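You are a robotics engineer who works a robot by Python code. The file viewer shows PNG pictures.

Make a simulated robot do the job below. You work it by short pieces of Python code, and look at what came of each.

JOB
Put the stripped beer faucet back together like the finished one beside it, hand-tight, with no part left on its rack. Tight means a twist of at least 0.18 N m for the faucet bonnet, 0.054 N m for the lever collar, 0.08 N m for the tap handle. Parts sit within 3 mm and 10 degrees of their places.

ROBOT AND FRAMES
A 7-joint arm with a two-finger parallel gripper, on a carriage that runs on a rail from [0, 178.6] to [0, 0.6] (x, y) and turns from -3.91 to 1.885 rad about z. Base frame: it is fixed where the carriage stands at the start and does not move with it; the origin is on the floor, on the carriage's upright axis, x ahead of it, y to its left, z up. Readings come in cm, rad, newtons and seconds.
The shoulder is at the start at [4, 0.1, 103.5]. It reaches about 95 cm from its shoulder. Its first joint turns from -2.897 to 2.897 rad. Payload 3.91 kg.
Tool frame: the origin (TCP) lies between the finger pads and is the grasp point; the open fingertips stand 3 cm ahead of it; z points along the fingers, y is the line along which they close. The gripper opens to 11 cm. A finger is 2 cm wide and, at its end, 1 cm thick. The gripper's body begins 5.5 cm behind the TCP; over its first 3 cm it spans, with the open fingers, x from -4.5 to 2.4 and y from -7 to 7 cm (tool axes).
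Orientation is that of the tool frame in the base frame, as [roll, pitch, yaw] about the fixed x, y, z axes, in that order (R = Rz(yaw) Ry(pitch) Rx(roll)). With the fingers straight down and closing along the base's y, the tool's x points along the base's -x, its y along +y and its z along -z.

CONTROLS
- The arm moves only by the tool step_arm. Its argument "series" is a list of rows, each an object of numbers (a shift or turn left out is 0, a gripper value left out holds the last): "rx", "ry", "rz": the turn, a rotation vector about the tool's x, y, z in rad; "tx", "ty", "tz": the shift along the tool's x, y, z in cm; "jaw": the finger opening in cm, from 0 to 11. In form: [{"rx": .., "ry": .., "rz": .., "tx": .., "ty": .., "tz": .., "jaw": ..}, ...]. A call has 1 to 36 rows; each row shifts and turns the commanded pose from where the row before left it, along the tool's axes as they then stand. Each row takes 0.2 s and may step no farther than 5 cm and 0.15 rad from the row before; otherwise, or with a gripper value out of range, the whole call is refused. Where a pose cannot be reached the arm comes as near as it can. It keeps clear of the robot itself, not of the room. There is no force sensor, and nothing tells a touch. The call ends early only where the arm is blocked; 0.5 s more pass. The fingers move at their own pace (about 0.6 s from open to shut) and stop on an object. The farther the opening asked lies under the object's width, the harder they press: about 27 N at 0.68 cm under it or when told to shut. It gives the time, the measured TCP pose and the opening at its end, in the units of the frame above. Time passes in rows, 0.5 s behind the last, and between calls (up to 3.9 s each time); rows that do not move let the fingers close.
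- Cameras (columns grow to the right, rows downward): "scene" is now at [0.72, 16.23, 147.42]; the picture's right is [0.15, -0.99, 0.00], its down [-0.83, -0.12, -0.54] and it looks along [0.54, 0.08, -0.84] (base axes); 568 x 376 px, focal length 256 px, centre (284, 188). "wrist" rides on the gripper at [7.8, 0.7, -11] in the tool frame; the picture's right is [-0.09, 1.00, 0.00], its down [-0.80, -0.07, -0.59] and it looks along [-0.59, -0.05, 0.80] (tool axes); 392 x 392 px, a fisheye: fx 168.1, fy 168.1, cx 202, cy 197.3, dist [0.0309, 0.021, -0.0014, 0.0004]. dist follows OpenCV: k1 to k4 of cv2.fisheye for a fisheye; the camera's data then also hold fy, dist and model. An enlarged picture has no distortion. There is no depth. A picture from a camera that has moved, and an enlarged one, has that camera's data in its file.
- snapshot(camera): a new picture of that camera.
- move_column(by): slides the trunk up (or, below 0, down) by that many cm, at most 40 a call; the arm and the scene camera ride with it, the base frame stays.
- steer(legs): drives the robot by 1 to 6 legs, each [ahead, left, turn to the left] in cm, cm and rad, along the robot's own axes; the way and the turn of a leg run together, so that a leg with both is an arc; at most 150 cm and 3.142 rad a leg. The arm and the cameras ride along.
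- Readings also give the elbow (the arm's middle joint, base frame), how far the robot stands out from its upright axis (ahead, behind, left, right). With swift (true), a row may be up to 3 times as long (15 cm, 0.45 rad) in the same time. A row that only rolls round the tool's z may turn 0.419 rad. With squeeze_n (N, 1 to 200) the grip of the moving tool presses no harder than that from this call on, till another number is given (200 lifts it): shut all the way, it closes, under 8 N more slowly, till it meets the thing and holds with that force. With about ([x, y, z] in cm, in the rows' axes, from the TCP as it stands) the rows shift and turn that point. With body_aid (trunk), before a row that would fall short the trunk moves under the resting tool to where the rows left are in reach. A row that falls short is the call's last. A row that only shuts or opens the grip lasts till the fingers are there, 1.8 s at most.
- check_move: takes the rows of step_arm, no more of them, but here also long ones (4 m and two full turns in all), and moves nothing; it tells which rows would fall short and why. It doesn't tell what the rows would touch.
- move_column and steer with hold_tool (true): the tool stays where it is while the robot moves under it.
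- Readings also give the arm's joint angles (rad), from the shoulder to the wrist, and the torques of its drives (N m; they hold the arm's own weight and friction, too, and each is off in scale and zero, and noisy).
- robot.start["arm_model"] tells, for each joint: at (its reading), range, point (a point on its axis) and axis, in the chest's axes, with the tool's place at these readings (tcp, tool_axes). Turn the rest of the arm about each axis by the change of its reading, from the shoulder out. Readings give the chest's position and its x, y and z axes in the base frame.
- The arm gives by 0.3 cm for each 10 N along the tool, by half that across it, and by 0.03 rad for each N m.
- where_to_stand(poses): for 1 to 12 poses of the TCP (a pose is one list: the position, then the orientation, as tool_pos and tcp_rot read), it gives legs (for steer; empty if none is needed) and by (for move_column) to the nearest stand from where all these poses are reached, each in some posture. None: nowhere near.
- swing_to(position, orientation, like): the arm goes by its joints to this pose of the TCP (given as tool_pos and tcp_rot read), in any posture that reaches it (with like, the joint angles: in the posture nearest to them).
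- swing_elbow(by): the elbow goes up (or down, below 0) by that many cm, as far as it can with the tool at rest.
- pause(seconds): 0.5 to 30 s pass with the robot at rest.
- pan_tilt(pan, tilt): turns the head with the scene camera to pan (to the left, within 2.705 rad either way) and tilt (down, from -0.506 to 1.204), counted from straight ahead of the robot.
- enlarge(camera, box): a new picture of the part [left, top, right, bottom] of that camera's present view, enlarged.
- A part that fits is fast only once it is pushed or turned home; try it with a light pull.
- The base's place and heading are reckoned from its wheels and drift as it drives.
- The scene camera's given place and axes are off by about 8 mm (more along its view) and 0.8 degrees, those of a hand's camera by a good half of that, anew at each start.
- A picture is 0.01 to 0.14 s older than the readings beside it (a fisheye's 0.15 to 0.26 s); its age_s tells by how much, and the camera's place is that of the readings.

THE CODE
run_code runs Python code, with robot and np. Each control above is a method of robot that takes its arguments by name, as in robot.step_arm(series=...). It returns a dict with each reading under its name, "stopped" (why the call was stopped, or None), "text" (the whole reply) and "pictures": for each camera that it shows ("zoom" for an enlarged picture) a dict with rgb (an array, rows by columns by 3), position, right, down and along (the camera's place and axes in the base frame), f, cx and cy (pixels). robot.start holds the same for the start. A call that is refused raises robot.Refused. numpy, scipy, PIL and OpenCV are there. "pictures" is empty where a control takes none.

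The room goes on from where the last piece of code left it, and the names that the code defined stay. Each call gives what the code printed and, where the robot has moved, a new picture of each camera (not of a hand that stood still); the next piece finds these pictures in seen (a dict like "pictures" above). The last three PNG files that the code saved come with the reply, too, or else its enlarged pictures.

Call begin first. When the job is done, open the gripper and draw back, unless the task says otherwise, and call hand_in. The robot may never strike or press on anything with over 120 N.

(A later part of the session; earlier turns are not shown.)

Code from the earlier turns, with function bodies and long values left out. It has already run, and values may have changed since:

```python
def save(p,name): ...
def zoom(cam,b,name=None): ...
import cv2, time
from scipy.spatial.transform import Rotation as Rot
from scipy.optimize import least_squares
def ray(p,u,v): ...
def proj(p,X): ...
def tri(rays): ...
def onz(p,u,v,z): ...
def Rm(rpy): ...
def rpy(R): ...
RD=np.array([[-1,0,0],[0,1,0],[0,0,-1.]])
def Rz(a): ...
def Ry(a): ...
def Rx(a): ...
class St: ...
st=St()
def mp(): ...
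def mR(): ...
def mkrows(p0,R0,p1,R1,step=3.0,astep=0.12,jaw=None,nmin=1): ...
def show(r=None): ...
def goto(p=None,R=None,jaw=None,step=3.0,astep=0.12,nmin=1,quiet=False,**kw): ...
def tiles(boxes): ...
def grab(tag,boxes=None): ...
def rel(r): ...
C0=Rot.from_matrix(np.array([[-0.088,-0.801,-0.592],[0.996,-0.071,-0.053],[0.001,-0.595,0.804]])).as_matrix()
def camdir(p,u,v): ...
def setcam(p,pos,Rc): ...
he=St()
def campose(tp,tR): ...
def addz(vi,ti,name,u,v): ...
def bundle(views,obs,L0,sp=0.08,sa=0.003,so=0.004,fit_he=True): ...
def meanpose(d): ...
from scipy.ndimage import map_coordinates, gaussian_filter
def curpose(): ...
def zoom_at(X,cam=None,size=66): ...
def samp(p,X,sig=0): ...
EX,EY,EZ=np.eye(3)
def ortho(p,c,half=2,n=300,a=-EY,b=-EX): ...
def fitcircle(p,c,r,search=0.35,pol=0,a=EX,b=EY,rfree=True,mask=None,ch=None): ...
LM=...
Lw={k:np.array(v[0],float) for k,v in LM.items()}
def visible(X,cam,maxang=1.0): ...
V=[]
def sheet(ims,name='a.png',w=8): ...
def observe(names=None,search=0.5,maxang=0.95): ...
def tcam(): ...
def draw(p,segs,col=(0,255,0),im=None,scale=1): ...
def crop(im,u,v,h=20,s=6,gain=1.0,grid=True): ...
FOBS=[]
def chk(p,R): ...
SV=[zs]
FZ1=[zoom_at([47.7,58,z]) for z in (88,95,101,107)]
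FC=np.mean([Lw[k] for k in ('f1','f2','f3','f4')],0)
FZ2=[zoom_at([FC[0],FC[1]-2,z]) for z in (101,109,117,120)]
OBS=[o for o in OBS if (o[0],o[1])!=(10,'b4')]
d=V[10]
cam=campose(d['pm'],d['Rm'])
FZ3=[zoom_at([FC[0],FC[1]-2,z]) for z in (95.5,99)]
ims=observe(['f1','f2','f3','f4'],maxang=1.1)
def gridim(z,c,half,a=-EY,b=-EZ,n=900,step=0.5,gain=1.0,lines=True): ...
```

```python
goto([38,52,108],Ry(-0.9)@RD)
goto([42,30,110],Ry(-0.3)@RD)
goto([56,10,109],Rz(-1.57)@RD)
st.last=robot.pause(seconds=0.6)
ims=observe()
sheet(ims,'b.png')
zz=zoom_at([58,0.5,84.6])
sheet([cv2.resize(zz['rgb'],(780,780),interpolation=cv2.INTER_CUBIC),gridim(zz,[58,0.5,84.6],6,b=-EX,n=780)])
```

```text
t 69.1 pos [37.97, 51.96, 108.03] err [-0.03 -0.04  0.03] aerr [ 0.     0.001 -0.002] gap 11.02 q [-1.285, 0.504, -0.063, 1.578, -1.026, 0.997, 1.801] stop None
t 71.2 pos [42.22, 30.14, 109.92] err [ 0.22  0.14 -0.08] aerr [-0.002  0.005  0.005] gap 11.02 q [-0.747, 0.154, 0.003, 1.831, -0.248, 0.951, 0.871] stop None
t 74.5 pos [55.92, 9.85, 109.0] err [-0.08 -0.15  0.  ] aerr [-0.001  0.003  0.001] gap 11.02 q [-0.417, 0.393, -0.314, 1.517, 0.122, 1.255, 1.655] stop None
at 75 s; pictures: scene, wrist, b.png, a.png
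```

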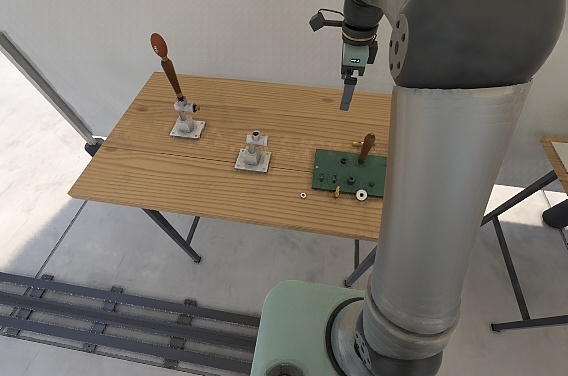

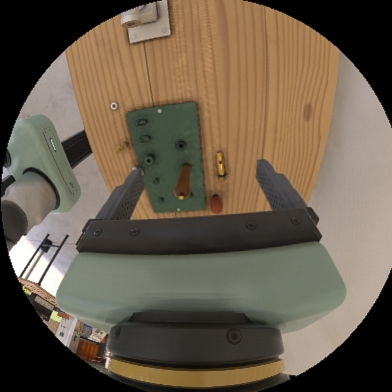

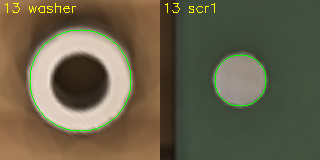

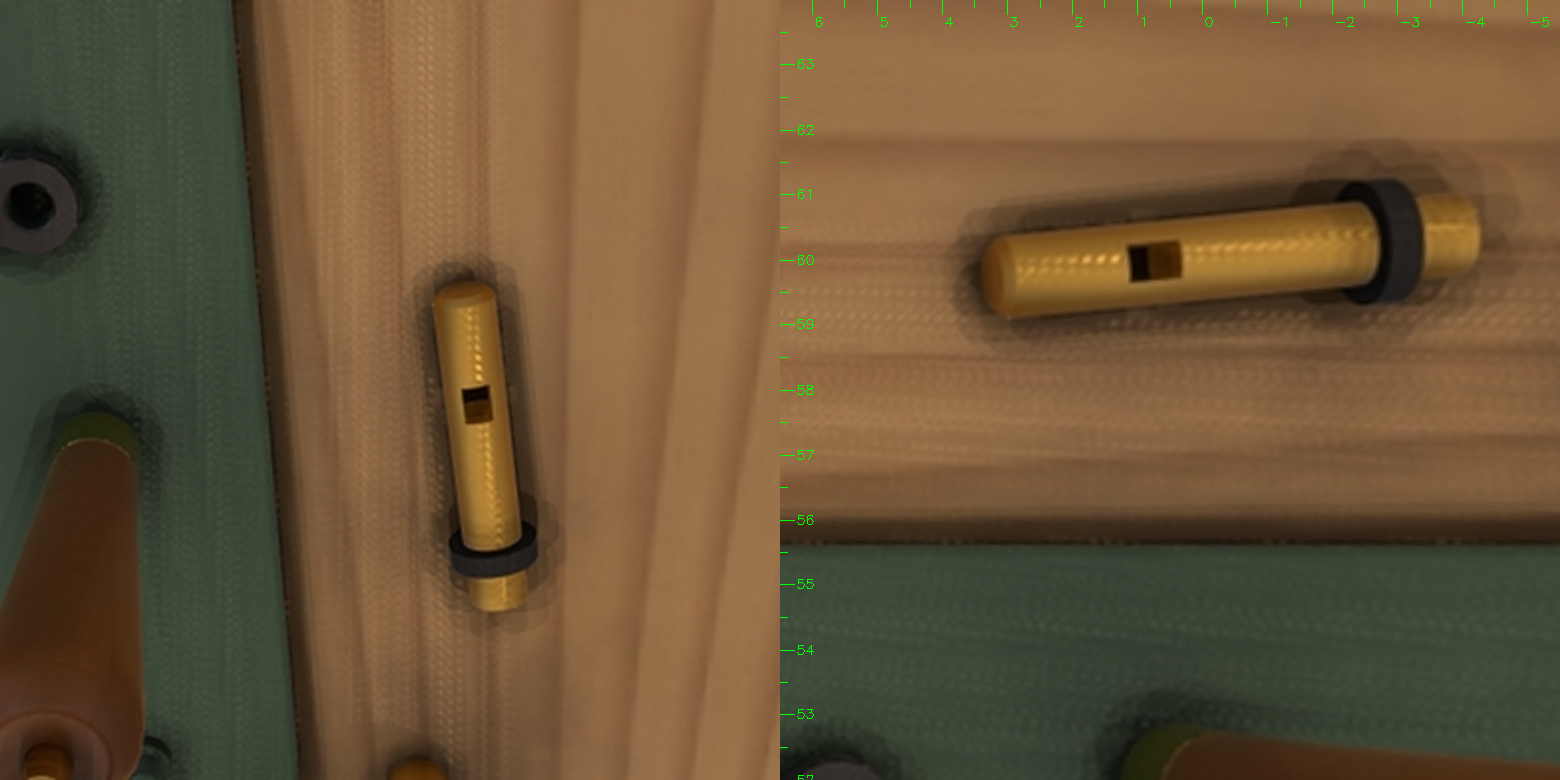

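```python
PARTS=dict(lever=[38.7,6.5,86.5],bonnet=[40,0.6,85.5],washer=[37.8,16.6,84.3],collar=[52,5.5,86],handle=[52,0,87],htop=[52,0,99],ball=[59,-8,88],shaft=[60.1,-0.3,84.7])
def look(parts,**kw):
    st.last=robot.pause(seconds=0.6)
    ims=observe(**kw); d=V[-1]; cam=campose(d['pm'],d['Rm']); d['parts']={}
    for k in parts:
        X=np.array(PARTS[k],float)
        if visible(X,cam,1.0): d['parts'][k]=zoom_at(X,cam)
    return ims
ims=[];out=[]
for p,R,parts in [([60,-2,108],Rz(-1.57)@RD,['shaft','ball','collar','htop']),([58,-1,108],RD,['shaft','ball','collar','htop']),([44,5,107],RD,['lever','bonnet','washer','collar']),([37,4,97],Ry(-0.6)@RD,['lever','bonnet','collar','handle'])]:
    if p[2]<100: goto([37,4,107],R)
    goto(p,R); ims+=look(parts)
    for k,z in V[-1]['parts'].items():
        im=z['rgb'].copy(); cv2.putText(im,f'{len(V)-1} {k}',(2,14),0,0.5,(255,255,0),1); out.append(im)
sheet(ims,'b.png',w=10); sheet(out,'a.png',w=4)
```

```text
t 77.2 pos [60.15, -1.9, 107.99] err [ 0.15  0.1  -0.01] aerr [0.001 0.001 0.001] gap 11.02 q [-0.201, 0.494, -0.347, 1.4, 0.168, 1.279, 1.41] stop None
t 81.7 pos [58.15, -0.84, 107.97] err [ 0.15  0.16 -0.03] aerr [-0.002 -0.001  0.001] gap 11.02 q [-0.017, 0.419, -0.049, 1.487, 0.019, 1.237, -0.035] stop None
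t 84.0 pos [43.86, 4.93, 106.73] err [-0.14 -0.07 -0.27] aerr [-0.004 -0.001  0.001] gap 11.02 q [-0.124, 0.075, -0.002, 1.993, -0.003, 1.073, 0.122] stop None
t 86.0 pos [37.07, 4.21, 106.88] err [ 0.07  0.21 -0.12] aerr [ 0.003 -0.003 -0.001] gap 11.02 q [-0.087, -0.38, 0.073, 2.524, -0.159, 0.405, 0.291] stop None
t 86.6 pos [37.17, 3.94, 104.62] err [ 0.17 -0.06  7.62] aerr [0.003 0.001 0.   ] gap 11.02 q [-0.061, -0.333, 0.094, 2.564, -0.18, 0.319, 0.312] stop None
at 87 s; pictures: scene, wrist, b.png, a.png
```

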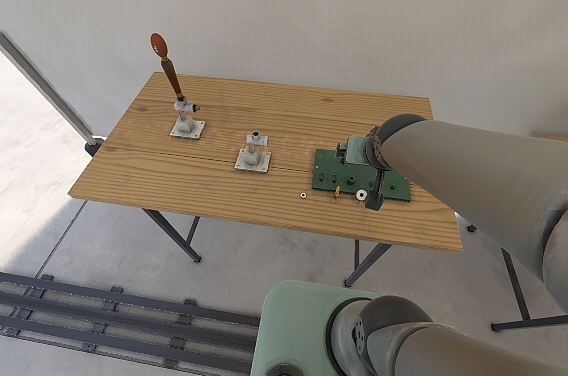

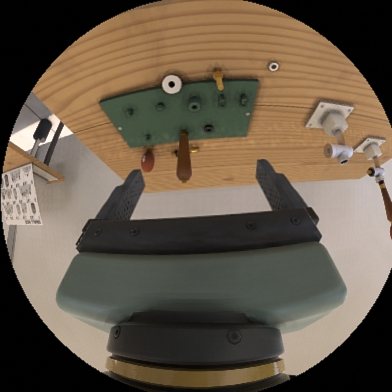

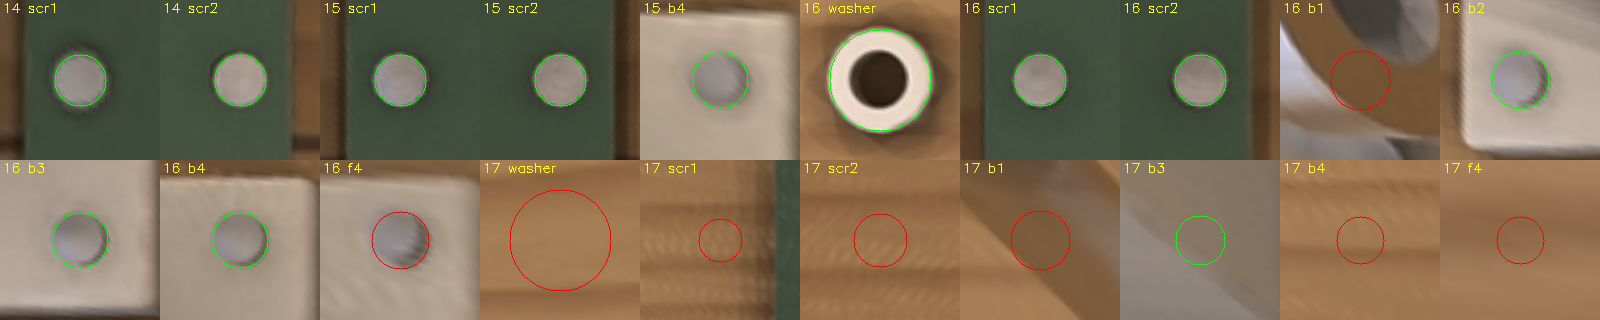

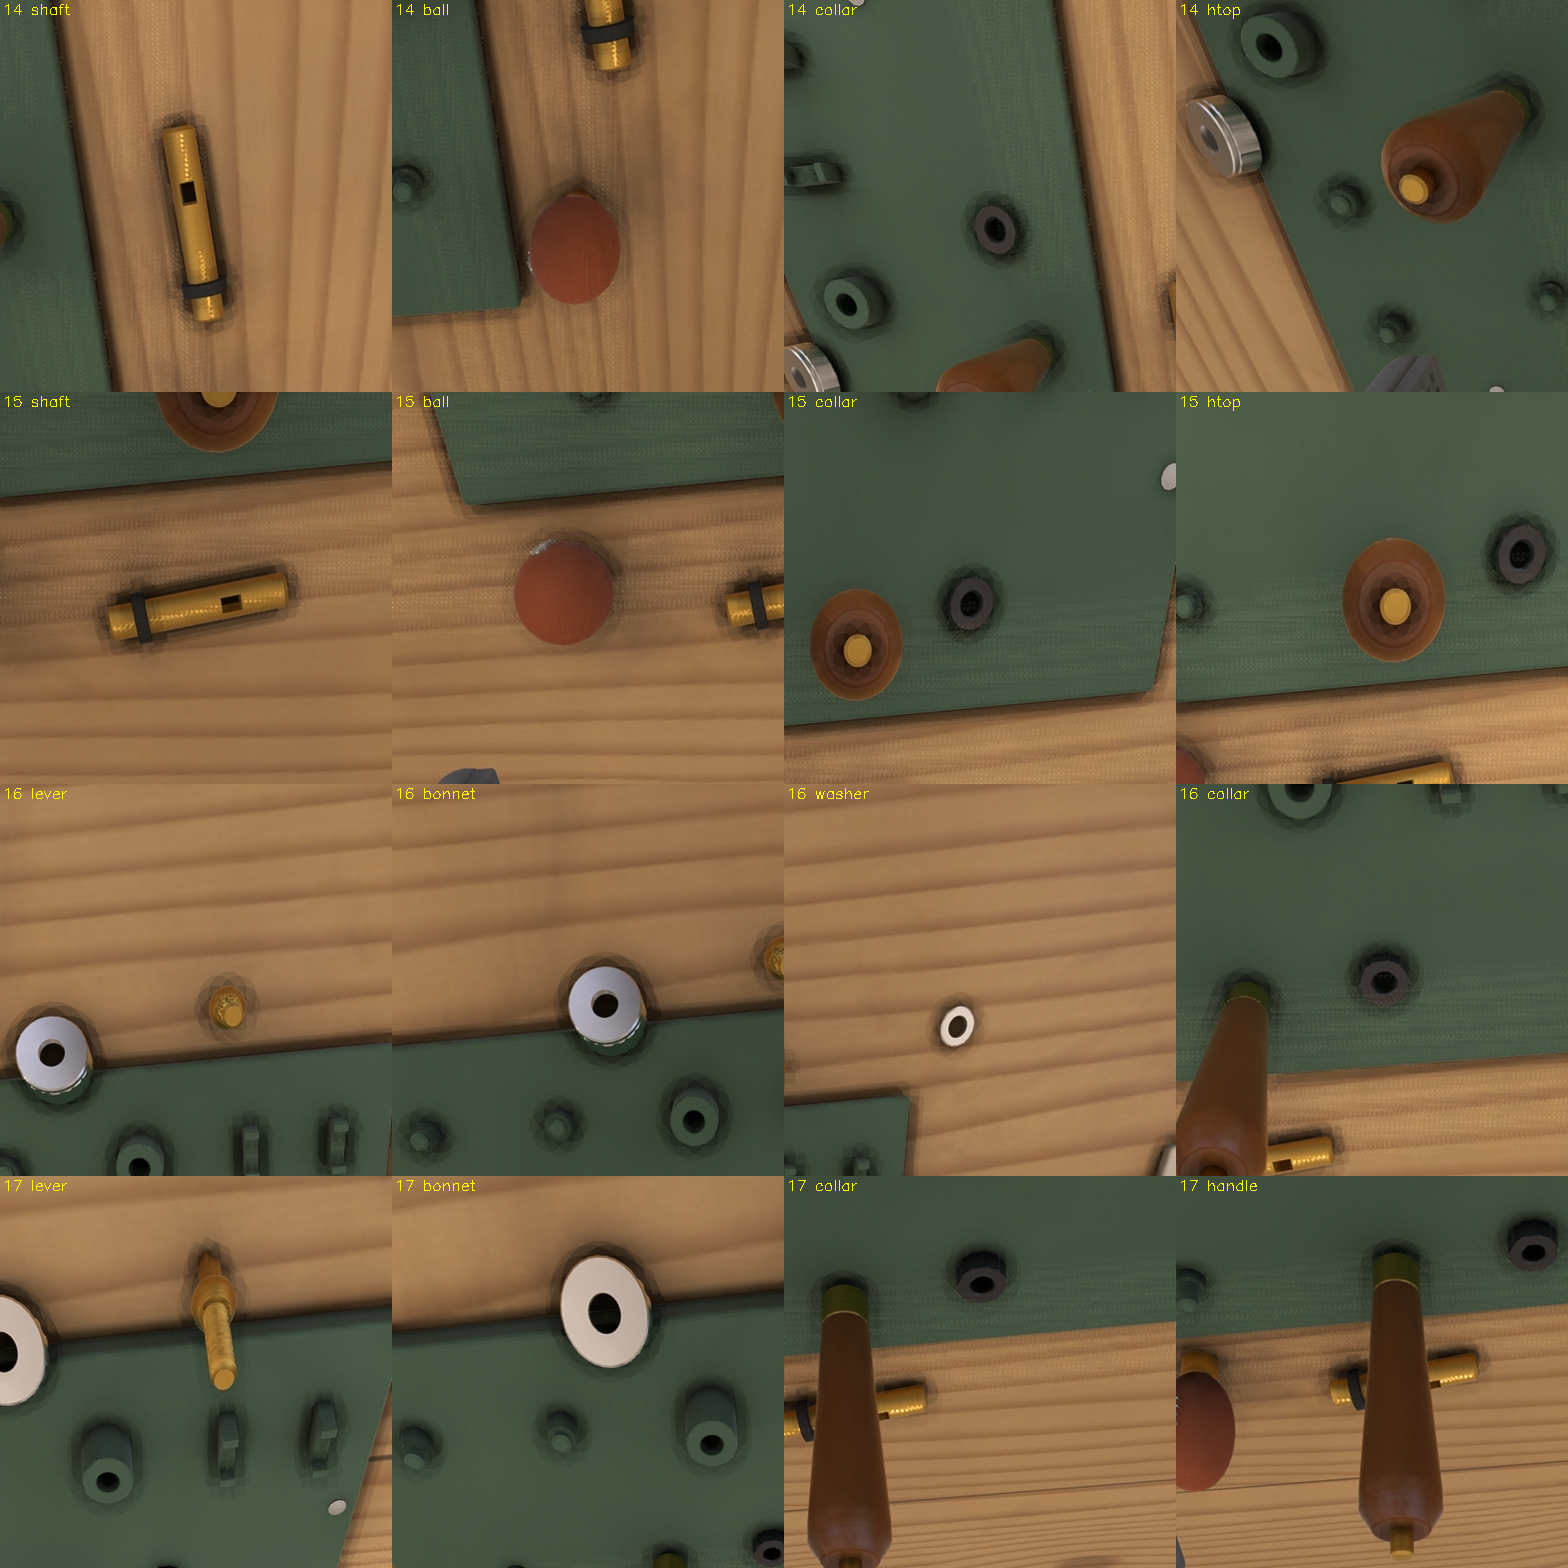

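```python
OBS=[o for o in OBS if o[0]!=17]
st.p=mp(); st.R=mR()
def goto(p=None,R=None,jaw=None,step=3.0,astep=0.12,nmin=1,quiet=False,check=True,**kw):
    p=st.p.copy() if p is None else np.array(p,float); R=st.R.copy() if R is None else R
    rows=mkrows(st.p,st.R,p,R,step,astep,jaw,nmin)
    if check:
        t=robot.check_move(series=mkrows(st.p,st.R,p,R,4.5,0.14)[:36])['text']
        if not t.startswith('every row is in reach'): raise RuntimeError(t)
    for i in range(0,len(rows),36):
        r=robot.step_arm(series=rows[i:i+36],**kw); st.last=r
        if r['stopped']:
            st.p=mp(); st.R=mR(); raise RuntimeError('STOPPED '+r['text'])
    st.p=p;st.R=R
    if not quiet: show(r)
    if np.linalg.norm(mp()-p)>0.7: raise RuntimeError('OFF '+r['text'])
    return r
ims=look(['lever','bonnet','collar','handle'],search=0.6)
sheet(ims,'b.png',w=10)
def bundle2(views,obs,L0,sp=0.05,sa=0.002,so=0.0004):
    names=sorted(set(o[1] for o in obs)); vs=sorted(set(o[0] for o in obs)); ni={n:i for i,n in enumerate(names)}; vi={v:i for i,v in enumerate(vs)}
    x0=np.concatenate([np.zeros(6),[0.9,0.1,3.0],np.zeros(6*len(vs)),np.concatenate([L0[n] for n in names])])
    ov=np.array([vi[o[0]] for o in obs]); on=np.array([ni[o[1]] for o in obs]); od=np.array([o[2] for o in obs]); od/=np.linalg.norm(od,axis=1)[:,None]
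    P=np.array([views[v]['pm'] for v in vs]); RR=np.array([views[v]['Rm'] for v in vs])
    fo=np.array([f[3] for f in FOBS]); fa=np.array([f[:3] for f in FOBS],float)
    def unpack(x):
        c=he.c+x[:3]; C=Rot.from_rotvec(x[3:6]).as_matrix()@he.C
        d=x[9:9+6*len(vs)].reshape(-1,6); L=x[9+6*len(vs):].reshape(-1,3)
        return c,C,d,L,P+d[:,:3],Rot.from_rotvec(d[:,3:]).as_matrix()@RR
    def res(x):
        c,C,d,L,tp,tR=unpack(x)
        cp=tp+tR@c; cR=tR@C
        v=np.einsum('nji,nj->ni',cR[ov],L[on]-cp[ov]); v/=np.linalg.norm(v,axis=1)[:,None]
        F=np.stack([fa[:,2]*x[6],fa[:,1]*(fa[:,0]/2+x[7]),np.full(len(fa),x[8])],1)
        w=(F-c)@C; w/=np.linalg.norm(w,axis=1)[:,None]
        return np.concatenate([((v-od)/so).ravel(),((w-fo)/0.0012).ravel(),(d[:,:3]/sp).ravel(),(d[:,3:]/sa).ravel(),x[:3]/0.8,x[3:6]/0.02,[(x[8]-3)/0.2]])
    s=least_squares(res,x0,loss='soft_l1',f_scale=2.0)
    c,C,d,L,tp,tR=unpack(s.x); r_=res(s.x)
    e=np.linalg.norm(r_[:3*len(obs)].reshape(-1,3),axis=1)*so
    print('finger',s.x[6:9],np.linalg.norm(r_[3*len(obs):3*len(obs)+3*len(fa)].reshape(-1,3),axis=1)*1.2)
    cov=np.linalg.inv(s.jac.T@s.jac)
    return dict(c=c,C=C,d=dict(zip(vs,d)),L=dict(zip(names,L)),tp=dict(zip(vs,tp)),tR=dict(zip(vs,tR)),e=e,sd=np.sqrt(np.diag(cov))[:9])
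B=bundle2(V,OBS,Lw)
print(B['c'],Rot.from_matrix(B['C']@C0.T).as_rotvec()*1000,B['sd'])
for k,v in B['L'].items(): print(k,v)
print([(o[0],o[1],round(e*1000,2)) for o,e in zip(OBS,B['e']) if e>0.0005], np.median(B['e']))
for k,v in B['d'].items(): print(k,'true-cmd',B['tp'][k]-V[k]['pc'],'true-read',B['tp'][k]-V[k]['p'], Rot.from_matrix(B['tR'][k]@V[k]['Rc'].T).as_rotvec()*1000, v[3:]*1000)
```

```text
finger [0.959 0.085 3.001] [0.695 0.303 0.543 0.197 0.185 0.208 0.167 0.241 1.666 0.473 0.551 0.62 ]
[  7.489   0.862 -11.131] [-6.538 -2.099 -4.002] [0.038 0.019 0.056 0.001 0.001 0.001 0.008 0.012 0.067]
b1 [50.984 37.545 84.931]
b2 [45.003 37.545 84.92 ]
b3 [45.001 29.571 84.902]
b4 [50.993 29.568 84.914]
f1 [61.037 62.474 84.986]
f2 [55.094 62.488 84.925]
f3 [55.121 54.483 84.89 ]
f4 [61.101 54.477 84.915]
scr1 [48.007 13.692 85.125]
scr2 [ 48.015 -12.47   85.105]
washer [37.871 16.67  84.371]
[] 0.00013745951931421667
0 true-cmd [-0.041 -0.002 -0.037] true-read [-0.001 -0.102  0.033] [-7.466  5.085 -0.916] [-1.875  1.083 -0.334]
1 true-cmd [-0.089  0.042 -0.032] true-read [ 0.041 -0.058  0.088] [-1.273  3.223 -1.265] [0.32  1.222 1.325]
2 true-cmd [ 0.067  0.093 -0.091] true-read [ 0.037 -0.057  0.019] [ 2.342 -0.31   3.141] [ 0.627 -1.413 -0.267]
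3 true-cmd [-0.043  0.016 -0.098] true-read [ 0.027 -0.054  0.102] [ 0.332 -0.049  3.704] [-0.669  0.355  0.297]
4 true-cmd [ 0.019 -0.101  0.159] true-read [-0.011  0.069  0.039] [ 0.822 -5.556  5.051] [ 0.8   -0.3   -0.436]
5 true-cmd [ 0.072 -0.047 -0.071] true-read [0.052 0.023 0.099] [ 1.18  -0.518  2.378] [ 0.637 -1.518  1.015]
6 true-cmd [ 0.129  0.023 -0.045] true-read [-0.081  0.043  0.015] [ 4.05   3.203 -0.827] [-0.344 -0.793 -2.769]
7 true-cmd [ 0.021 -0.004 -0.066] true-read [0.061 0.006 0.034] [3.347 0.394 1.99 ] [-0.043 -1.159  0.393]
8 true-cmd [-0.018 -0.009  0.019] true-read [0.012 0.011 0.009] [ 0.679  2.526 -1.775] [-0.326 -0.064 -0.369]
9 true-cmd [ 0.03   0.165 -0.088] true-read [-0.    -0.185  0.042] [3.314 4.05  0.969] [ 0.446  0.054 -1.031]
10 true-cmd [ 0.038  0.077 -0.203] true-read [ 0.018 -0.073  0.137] [ 2.834 -2.829 -1.855] [ 1.231  0.173 -0.294]
11 true-cmd [0.117 0.107 0.041] true-read [-0.053 -0.083  0.041] [ 3.698 -3.676  0.665] [ 0.714 -2.668  0.377]
12 true-cmd [-0.185  0.033 -0.144] true-read [0.065 0.033 0.056] [ 0.274  2.035 -2.479] [0.643 1.033 0.577]
13 true-cmd [-0.095 -0.182  0.013] true-read [-0.035 -0.002  0.013] [-2.364  2.874  2.481] [-3.365  2.277  1.075]
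14 true-cmd [0.083 0.08  0.003] true-read [-0.067 -0.01   0.003] [3.693 0.358 3.077] [ 2.695 -0.236  1.669]
15 true-cmd [ 0.058  0.105 -0.032] true-read [-0.072 -0.055  0.008] [-1.21  -0.837  1.515] [0.381 0.164 0.923]
16 true-cmd [-0.204 -0.035 -0.148] true-read [-0.114 -0.005  0.082] [-1.948  2.365  1.322] [-0.357  3.366  0.728]
18 true-cmd [0.009 0.045 0.023] true-read [0.009 0.055 0.023] [ 0.59  -0.611  0.874] [ 0.59  -0.611  0.874]
at 88 s; pictures: scene, wrist, b.png
```

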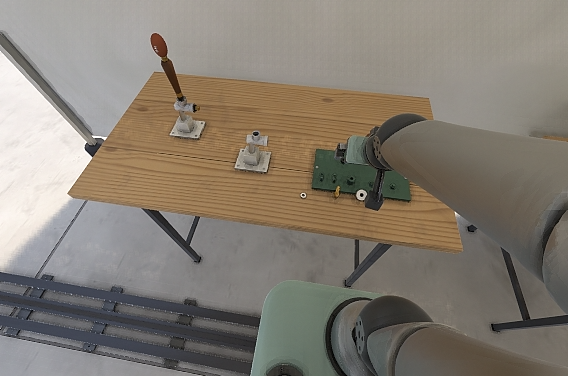

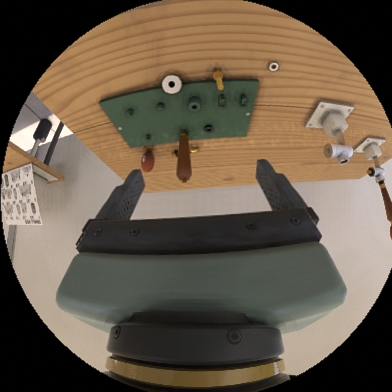

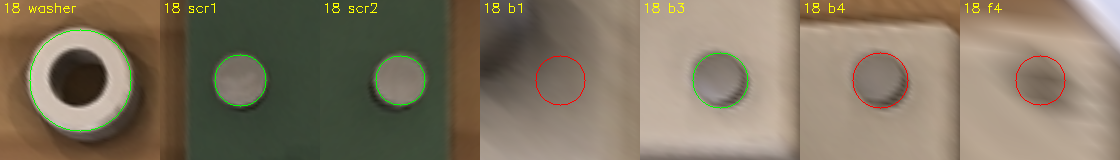

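```python
def apply(B):
    he.c=B['c'].copy(); he.C=B['C'].copy(); Lw.update(B['L'])
    for i in B['tp']:
        d=V[i]; d['tp']=B['tp'][i]; d['tR']=B['tR'][i]; cam=campose(d['tp'],d['tR']); d['cam']=cam
        for key in ('z','parts'):
            for k in d.get(key,{}): d[key][k]=setcam(d[key][k],*cam)
apply(B)
FZ3=[setcam(z,*V[12]['cam']) for z in FZ3]; FZ2=[setcam(z,*V[11]['cam']) for z in FZ2]; FZ1=[setcam(z,*V[10]['cam']) for z in FZ1]; SV[0]=[setcam(z,*V[9]['cam']) for z in SV[0]]
goto([39,10,108],Ry(-0.3)@RD)
Rs=Rz(-1.57)@Ry(-0.9)@RD
goto([38,15,106],Rs)
chk([38,15,92],Rs)
```

```text
t 88.9 pos [39.07, 10.07, 107.86] err [ 0.07  0.07 -0.14] aerr [-0.005  0.006 -0.002] gap 11.02 q [-0.127, -0.171, 0.183, 2.243, -0.091, 0.787, 0.368] stop None
t 92.2 pos [37.98, 14.91, 105.95] err [-0.02 -0.09 -0.05] aerr [ 0.001 -0.    -0.   ] gap 11.02 q [-0.304, 0.361, 0.518, 1.93, -0.712, 1.682, 2.651] stop None
every row is in reach
at 92 s; pictures: scene, wrist
```

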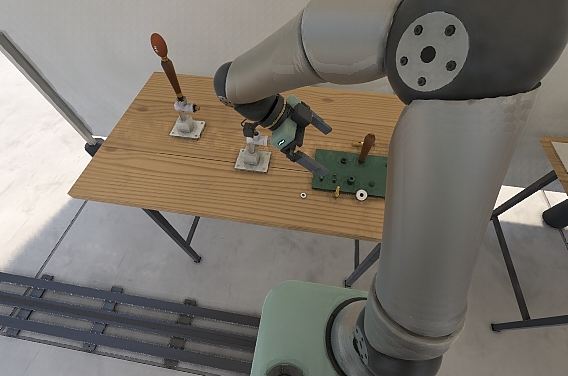

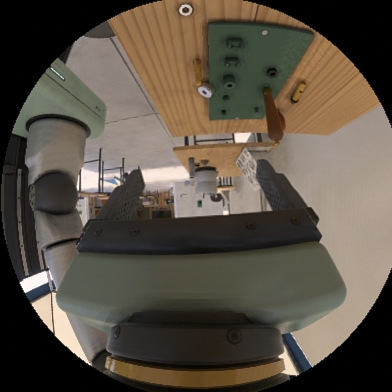

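```python
goto([37.5,15,93],Rs)
ims=look(['lever','bonnet','collar','handle','htop','ball'],maxang=1.1,names=['washer','scr1','scr2'])
sheet(ims,'b.png',w=10)
def localize(vi,sp=0.06,sa=0.002,so=0.0003):
    d=V[vi]; ob=[o for o in OBS if o[0]==vi]
    def f(x):
        tp=d['pm']+x[:3]; tR=Rot.from_rotvec(x[3:]).as_matrix()@d['Rm']; cp,cR=campose(tp,tR); r=[x[:3]/sp,x[3:]/sa]
        for o in ob:
            v=cR.T@(Lw[o[1]]-cp); r.append((v/np.linalg.norm(v)-o[2]/np.linalg.norm(o[2]))/so)
        return np.concatenate(r)
    s=least_squares(f,np.zeros(6),loss='soft_l1',f_scale=2); x=s.x
    d['tp']=d['pm']+x[:3]; d['tR']=Rot.from_rotvec(x[3:]).as_matrix()@d['Rm']; cam=d['cam']=campose(d['tp'],d['tR'])
    for key in ('z','parts'):
        for k in d.get(key,{}): d[key][k]=setcam(d[key][k],*cam)
    print('view',vi,'n',len(ob),'true-cmd',d['tp']-d['pc'],Rot.from_matrix(d['tR']@d['Rc'].T).as_rotvec()*1000,'res',np.linalg.norm(f(x)[6:].reshape(-1,3),axis=1)*so*1000)
    return d
d=localize(len(V)-1)
P=d['parts']
sheet([gridim(P['lever'],[38.7,6.5,86.5],3.5,a=-EX,n=780),gridim(P['bonnet'],[39.7,0.6,86],3.5,a=-EX,n=780)])
```

```text
t 93.6 pos [37.6, 14.92, 92.71] err [ 0.1  -0.08 -0.29] aerr [ 0.    -0.     0.003] gap 11.02 q [-0.36, 0.606, 0.469, 2.023, -0.798, 1.477, 2.896] stop None
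view 19 n 3 true-cmd [ 0.228  0.095 -0.15 ] [-2.453  4.361 -5.385] res [0.087 0.189 0.216]
at 94 s; pictures: scene, wrist, b.png, a.png
```

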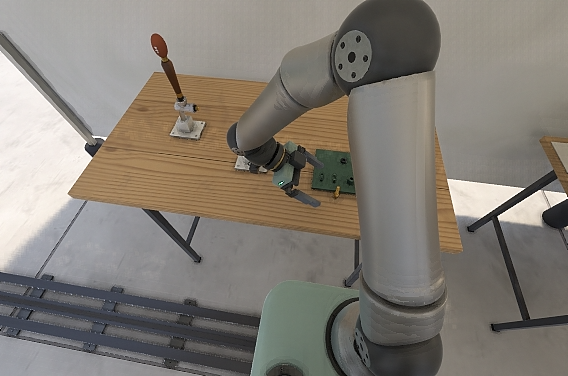

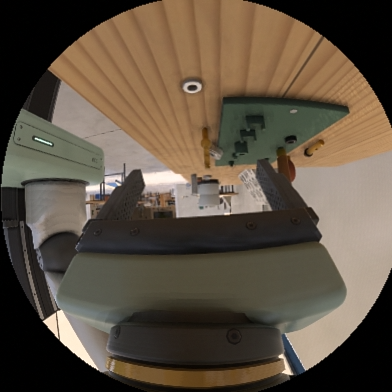

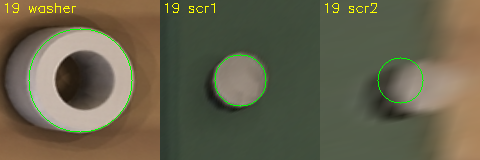

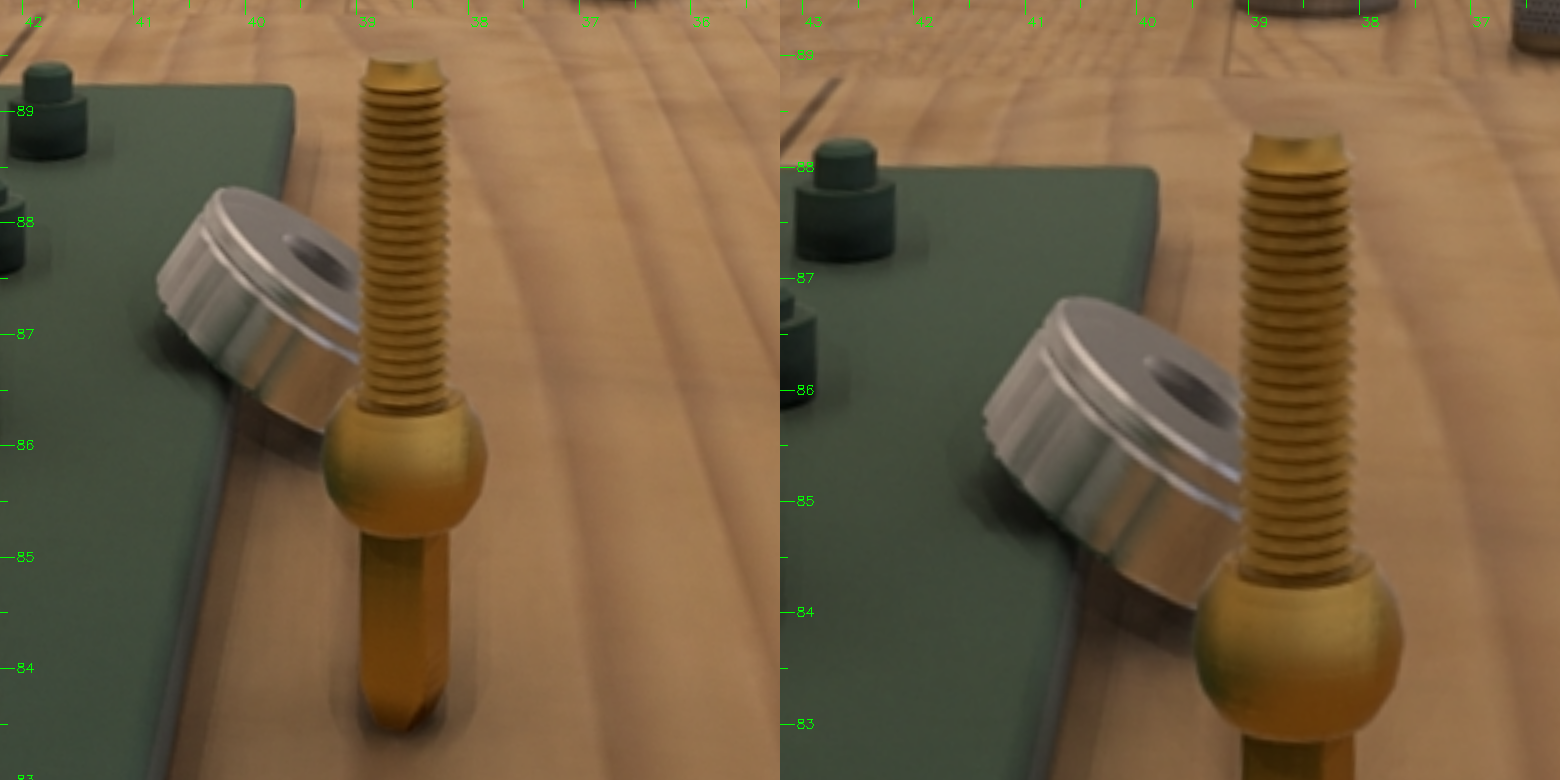

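```python
OBS=[o for o in OBS if (o[0],o[1])!=(19,'scr2')]
d=localize(19)
ims=[gridim(V[16]['parts']['lever'],[38.5,7.5,89.6],2,b=-EX,n=520),gridim(V[18]['parts']['lever'],[38.5,7.5,87],3.5,n=520),gridim(V[19]['parts']['lever'],[38.5,7.5,87],3.5,a=-EX,n=520),
 gridim(V[16]['parts']['bonnet'],[39.7,0.6,86],2.5,b=-EX,n=520),gridim(V[18]['parts']['bonnet'],[39.7,0.6,86],2.5,b=-EX,n=520),gridim(V[19]['z']['washer'],[37.87,16.67,84.3],1.5,a=-EX,n=520)]
sheet(ims,w=3)
```

```text
view 19 n 2 true-cmd [ 0.203  0.035 -0.194] [-2.252  0.912 -0.346] res [0.097 0.086]
at 94 s; pictures: a.png
```

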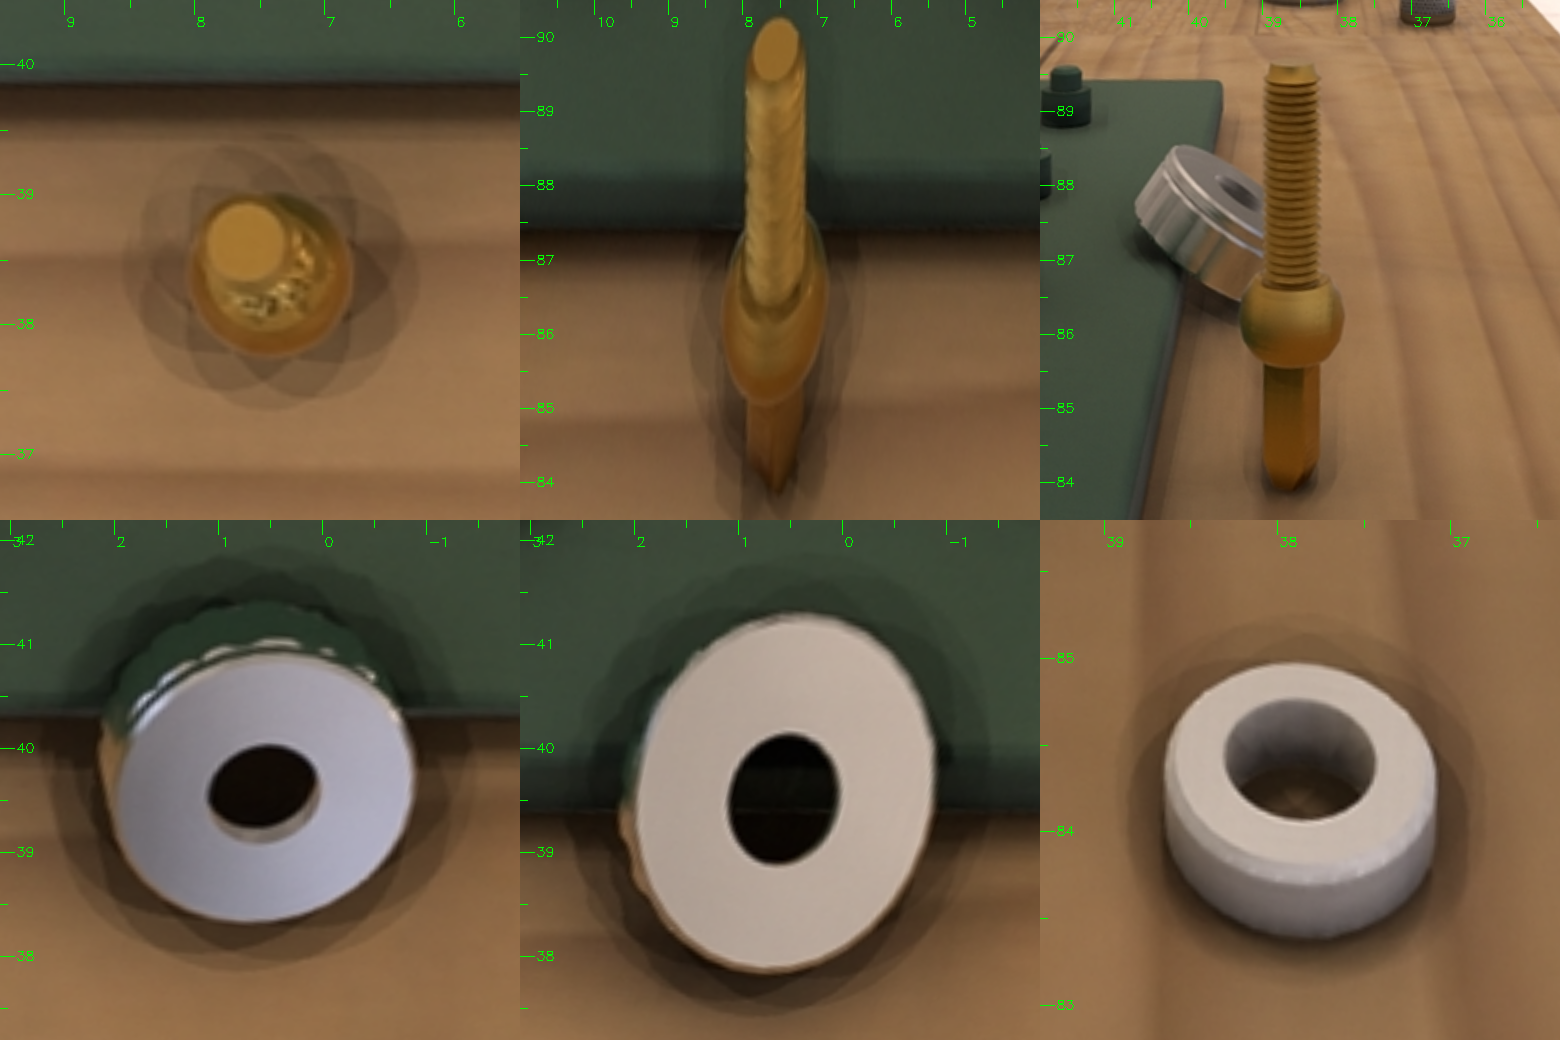

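```python
def basis(n):
    n=n/np.linalg.norm(n); a=np.cross(n,EY if abs(n[1])<0.9 else EZ); a/=np.linalg.norm(a); return a,np.cross(n,a),n
def circ(c,n,r,a0=0,a1=2*np.pi,N=60,ref=None):
    """angle 0 points toward ref (a point), if given"""
    n=np.asarray(n,float);a,b,n=basis(n)
    if ref is not None:
        a=np.asarray(ref)-c; a=a-n*(a@n); a/=np.linalg.norm(a); b=np.cross(n,a)
    t=np.linspace(a0,a1,N)
    return c+r*(np.cos(t)[:,None]*a+np.sin(t)[:,None]*b)
def sil(c,n,s0,r0,s1,r1,cp,N=20,sides=(1,-1)):
    """silhouette lines of a cone piece about axis (c,n) seen from cp"""
    n=n/np.linalg.norm(n); d=cp-c; h=d@n; a=d-h*n; D=np.linalg.norm(a); a/=D; b=np.cross(n,a)
    k=(r1-r0)/(s1-s0); cs=np.clip((r0+k*(h-s0))/D,-1,1); sn=np.sqrt(1-cs**2)
    s=np.linspace(s0,s1,N)[:,None]; r=r0+k*(s-s0)
    return [c+s*n+r*(cs*a+sg*sn*b) for sg in sides]
def line(a,b,N=15): return np.linspace(np.array(a,float),np.array(b,float),N)
def edgefit(model,x0,pics,ws=(8,5,3,2,2),prior=None,sig=0.8,quiet=False,keep=None):
    x=np.array(x0,float); x0=x.copy()
    ims=[gaussian_filter(np.sqrt(p['rgb'].astype(float)*255),(sig,sig,0)) for p in pics]
    for w in ws:
        data=[]
        for i,p in enumerate(pics):
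            E=[];Nn=[];Wt=[]
            for cv_ in model(x,p,i):
                uv=proj(p,cv_); t=np.gradient(uv,axis=0); t/=np.linalg.norm(t,axis=1)[:,None]+1e-12; n=np.stack([t[:,1],-t[:,0]],1)
                s=np.arange(-w-0.5,w+0.51,0.125); q=uv[:,None]+s[None,:,None]*n[:,None]
                pr=sum(np.stack([map_coordinates(ims[i][...,c],[q[...,1]+o*t[:,1:2]-0.5,q[...,0]+o*t[:,0:1]-0.5],order=1,mode='nearest') for c in range(3)],-1) for o in (-1,0,1))/3
                g=np.linalg.norm(pr[:,8:]-pr[:,:-8],axis=-1); ss=s[4:-4]
                k=(g*np.exp(-0.5*(ss/(1.2*w))**2)).argmax(1)
                # refine by local centroid
                win=np.abs(ss[None]-ss[k][:,None])<=1.0; gm_=(g*win).max(1); gw=np.clip(g-0.7*gm_[:,None],0,None)*win; sk=(gw*ss).sum(1)/(gw.sum(1)+1e-9)
                H,Wd=ims[i].shape[:2]; ins=(uv[:,0]>2)&(uv[:,0]<Wd-2)&(uv[:,1]>2)&(uv[:,1]<H-2)
                if keep is not None: ins&=keep(uv,i)
                E.append(uv+sk[:,None]*n);Nn.append(n);Wt.append(np.clip(gm_/10,0,1)*ins*(abs(sk)<w-0.1))
            data.append((np.vstack(E),np.vstack(Nn),np.concatenate(Wt)))
        def res(x):
            r=[((proj(p,np.vstack(model(x,p,i)))-data[i][0])*data[i][1]).sum(1)*data[i][2] for i,p in enumerate(pics)]
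            if prior is not None: r.append((x-x0)/np.array(prior)*0.5)
            return np.concatenate(r)
        so=least_squares(res,x,loss='cauchy',f_scale=max(0.4,w/5),x_scale='jac',max_nfev=30); x=so.x
    r=res(x); r=r[abs(r)>0]
    try: sd=np.sqrt(np.diag(np.linalg.inv(so.jac.T@so.jac)))*0.5
    except Exception: sd=None
    if not quiet: print('x',x,'\n sd',sd,'med',np.median(abs(r)).round(3),'inl',(abs(r)<0.7).mean().round(2))
    return x
def overlay(model,x,pics,size=520,pad=25,gain=1.0):
    out=[]
    for i,p in enumerate(pics):
        cs=model(x,p,i); uv=proj(p,np.vstack(cs)); lo=uv.min(0).clip(0,392); hi=uv.max(0).clip(0,392); c=(lo+hi)/2; h=min(max(hi-lo)/2+pad,196); s=size/(2*h)
        M=np.array([[s,0,(h-c[0])*s+0.5*s-0.5],[0,s,(h-c[1])*s+0.5*s-0.5]])
        im=cv2.warpAffine((p['rgb']*float(gain)).clip(0,255).astype(np.uint8),M,(size,size),flags=cv2.INTER_CUBIC)
        for cv_ in cs:
            for q in (proj(p,cv_)-c+h)*s-0.5:
                if abs(q).max()<1e4: cv2.circle(im,tuple(np.round(q*16).astype(int)),14,(0,255,0),-1,cv2.LINE_AA,4)
        out.append(im)
    return out
def nrm(a,b): 
    v=np.array([a,b,1.]); return v/np.linalg.norm(v)
def m_bon(x,p,i):
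    c=x[:3];n=nrm(*x[3:5])
    if i==2: return [circ(c,n,x[5],-1.6,0.2,30,ref=c+EX),circ(c,n,x[6],-1.0,1.0,20,ref=c+EX)]
    return [circ(c,n,x[5]),circ(c,n,x[6],N=40)]
pb=[V[16]['parts']['bonnet'],V[18]['parts']['bonnet']]
xb=edgefit(m_bon,[39.55,0.55,85.95,-0.6,-0.15,1.42,0.53],pb,ws=(8,6,4,3,2,2))
print(nrm(*xb[3:5]),np.degrees(np.arccos(nrm(*xb[3:5])[2])))
def m_lev(x,p,i):
    c=x[:3];n=nrm(*x[3:5]); cp=p['position']
    out=[circ(c,n,x[6],N=30)] if i<2 else []
    if i>0: out+=sil(c,n,-2.8,x[5],-0.3,x[5],cp)
    bc=c-x[7]*n; v=cp-bc; D=np.linalg.norm(v); R_=x[8]
    cc=bc+v/D*R_**2/D; rr=R_*np.sqrt(1-R_**2/D**2)
    out.append(circ(cc,v,rr,1.1,2*np.pi-1.1,40,ref=c+5*n) if i!=2 else circ(cc,v,rr,1.0,2.4,20,ref=c+5*n))
    if i==2: out.append(circ(cc,v,rr,-1.0,-2.4,20,ref=c+5*n))
    return out
pl=[V[16]['parts']['lever'],V[18]['parts']['lever'],V[19]['parts']['lever']]
xl=edgefit(m_lev,[38.6,7.6,89.7,0,0,0.38,0.3,3.45,0.7],pl,ws=(6,4,3,2,2))
sheet(overlay(m_bon,xb,pb+[V[19]['parts']['bonnet']])+overlay(m_lev,xl,pl),w=3)
```

```text
x [39.6    0.547 85.854 -0.692 -0.01   1.468  0.52 ] 
 sd [0.004 0.003 0.009 0.01  0.012 0.003 0.003] med 0.155 inl 0.89
[-0.569 -0.008  0.822] 34.686891920104586
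x [38.624  7.593 89.67   0.004  0.007  0.369  0.296  3.415  0.692] 
 sd [0.005 0.005 0.01  0.002 0.002 0.004 0.003 0.013 0.003] med 0.322 inl 0.72
at 94 s; pictures: a.png
```

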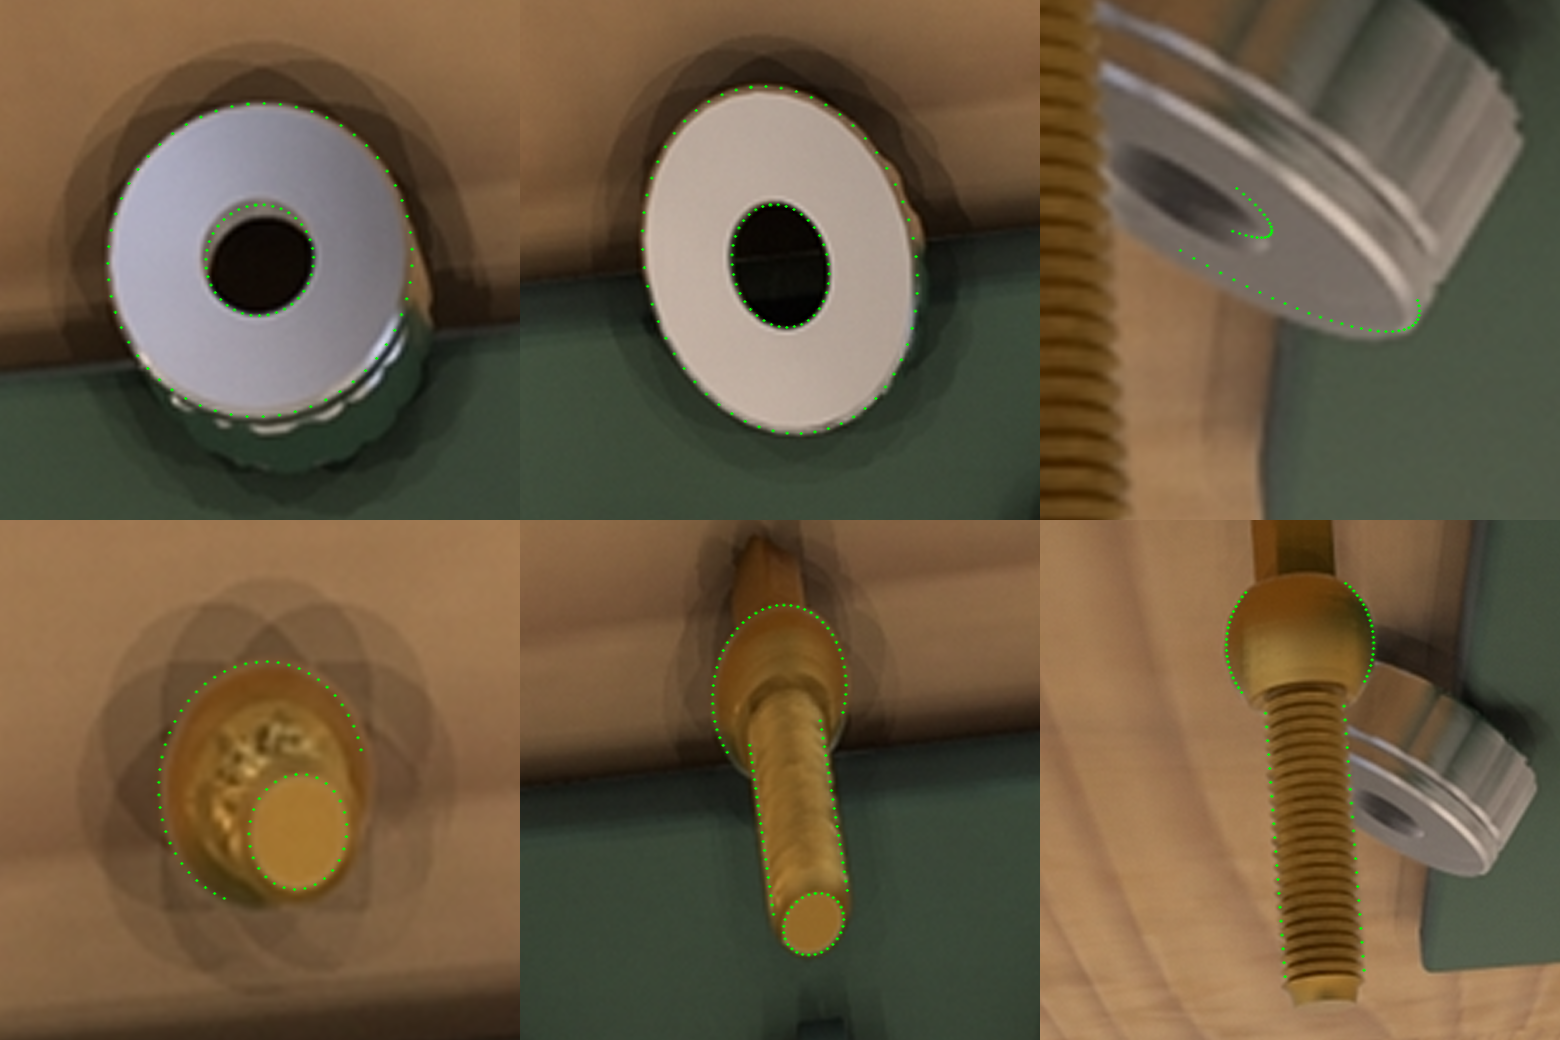

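```python
goto([38,15,106],Rs)
goto([42,18,110],RD,jaw=3)
st.last=robot.pause(seconds=0.6)
def szoom(X,w=142,h=94):
    S=robot.snapshot(camera='scene')['pictures']['scene']; u,v=proj(S,X)
    u=min(max(u,w/2),568-w/2); v=min(max(v,h/2),376-h/2)
    return zoom('scene',[int(u-w/2),int(v-h/2),int(u-w/2)+w,int(v-h/2)+h])
goto([42,22,122],Ry(0.35)@RD)
st.last=robot.pause(seconds=0.6)
z=szoom(st.p-st.R[:,2]*8,w=270,h=180)
def toolpic(z):
    tp,tR=curpose(); return setcam(z,tR.T@(z['position']-tp),tR.T@np.stack([z['right'],z['down'],z['along']],1))
G1=toolpic(z); print(G1['position'])
goto([42,22,122],Ry(0.35)@Rz(-1.57)@RD)
st.last=robot.pause(seconds=0.6)
G2=toolpic(szoom(st.p-st.R[:,2]*8,w=270,h=180)); print(G2['position'])
sheet([gridim(G1,[0,0,-8],13,a=-EY,b=EZ,n=780,step=1,gain=1.4),gridim(G2,[2,0,-8],13,a=-EX,b=EZ,n=780,step=1,gain=1.4)])
```

```text
t 95.6 pos [38.23, 14.73, 105.63] err [ 0.23 -0.27 -0.37] aerr [-0.002  0.002  0.002] gap 11.02 q [-0.309, 0.365, 0.508, 1.932, -0.716, 1.677, 2.648] stop None
t 99.1 pos [42.07, 17.97, 109.67] err [ 0.07 -0.03 -0.33] aerr [-0.001 -0.001  0.001] gap 2.94 q [0.108, 0.117, 0.59, 1.88, -0.073, 1.168, 0.508] stop None
t 101.1 pos [42.15, 22.03, 121.7] err [ 0.15  0.03 -0.3 ] aerr [-0.003 -0.003  0.002] gap 2.94 q [0.049, 0.335, 0.689, 1.34, -0.009, 1.824, 0.641] stop None
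[47.612 -5.791 -9.979]
t 104.9 pos [42.11, 21.96, 121.88] err [ 0.11 -0.04 -0.12] aerr [-0.003  0.003 -0.004] gap 2.94 q [-0.155, 0.293, 0.394, 1.344, 0.072, 1.827, 2.133] stop None
[ -5.911 -47.578  -9.646]
at 105 s; pictures: scene, wrist, a.png
```

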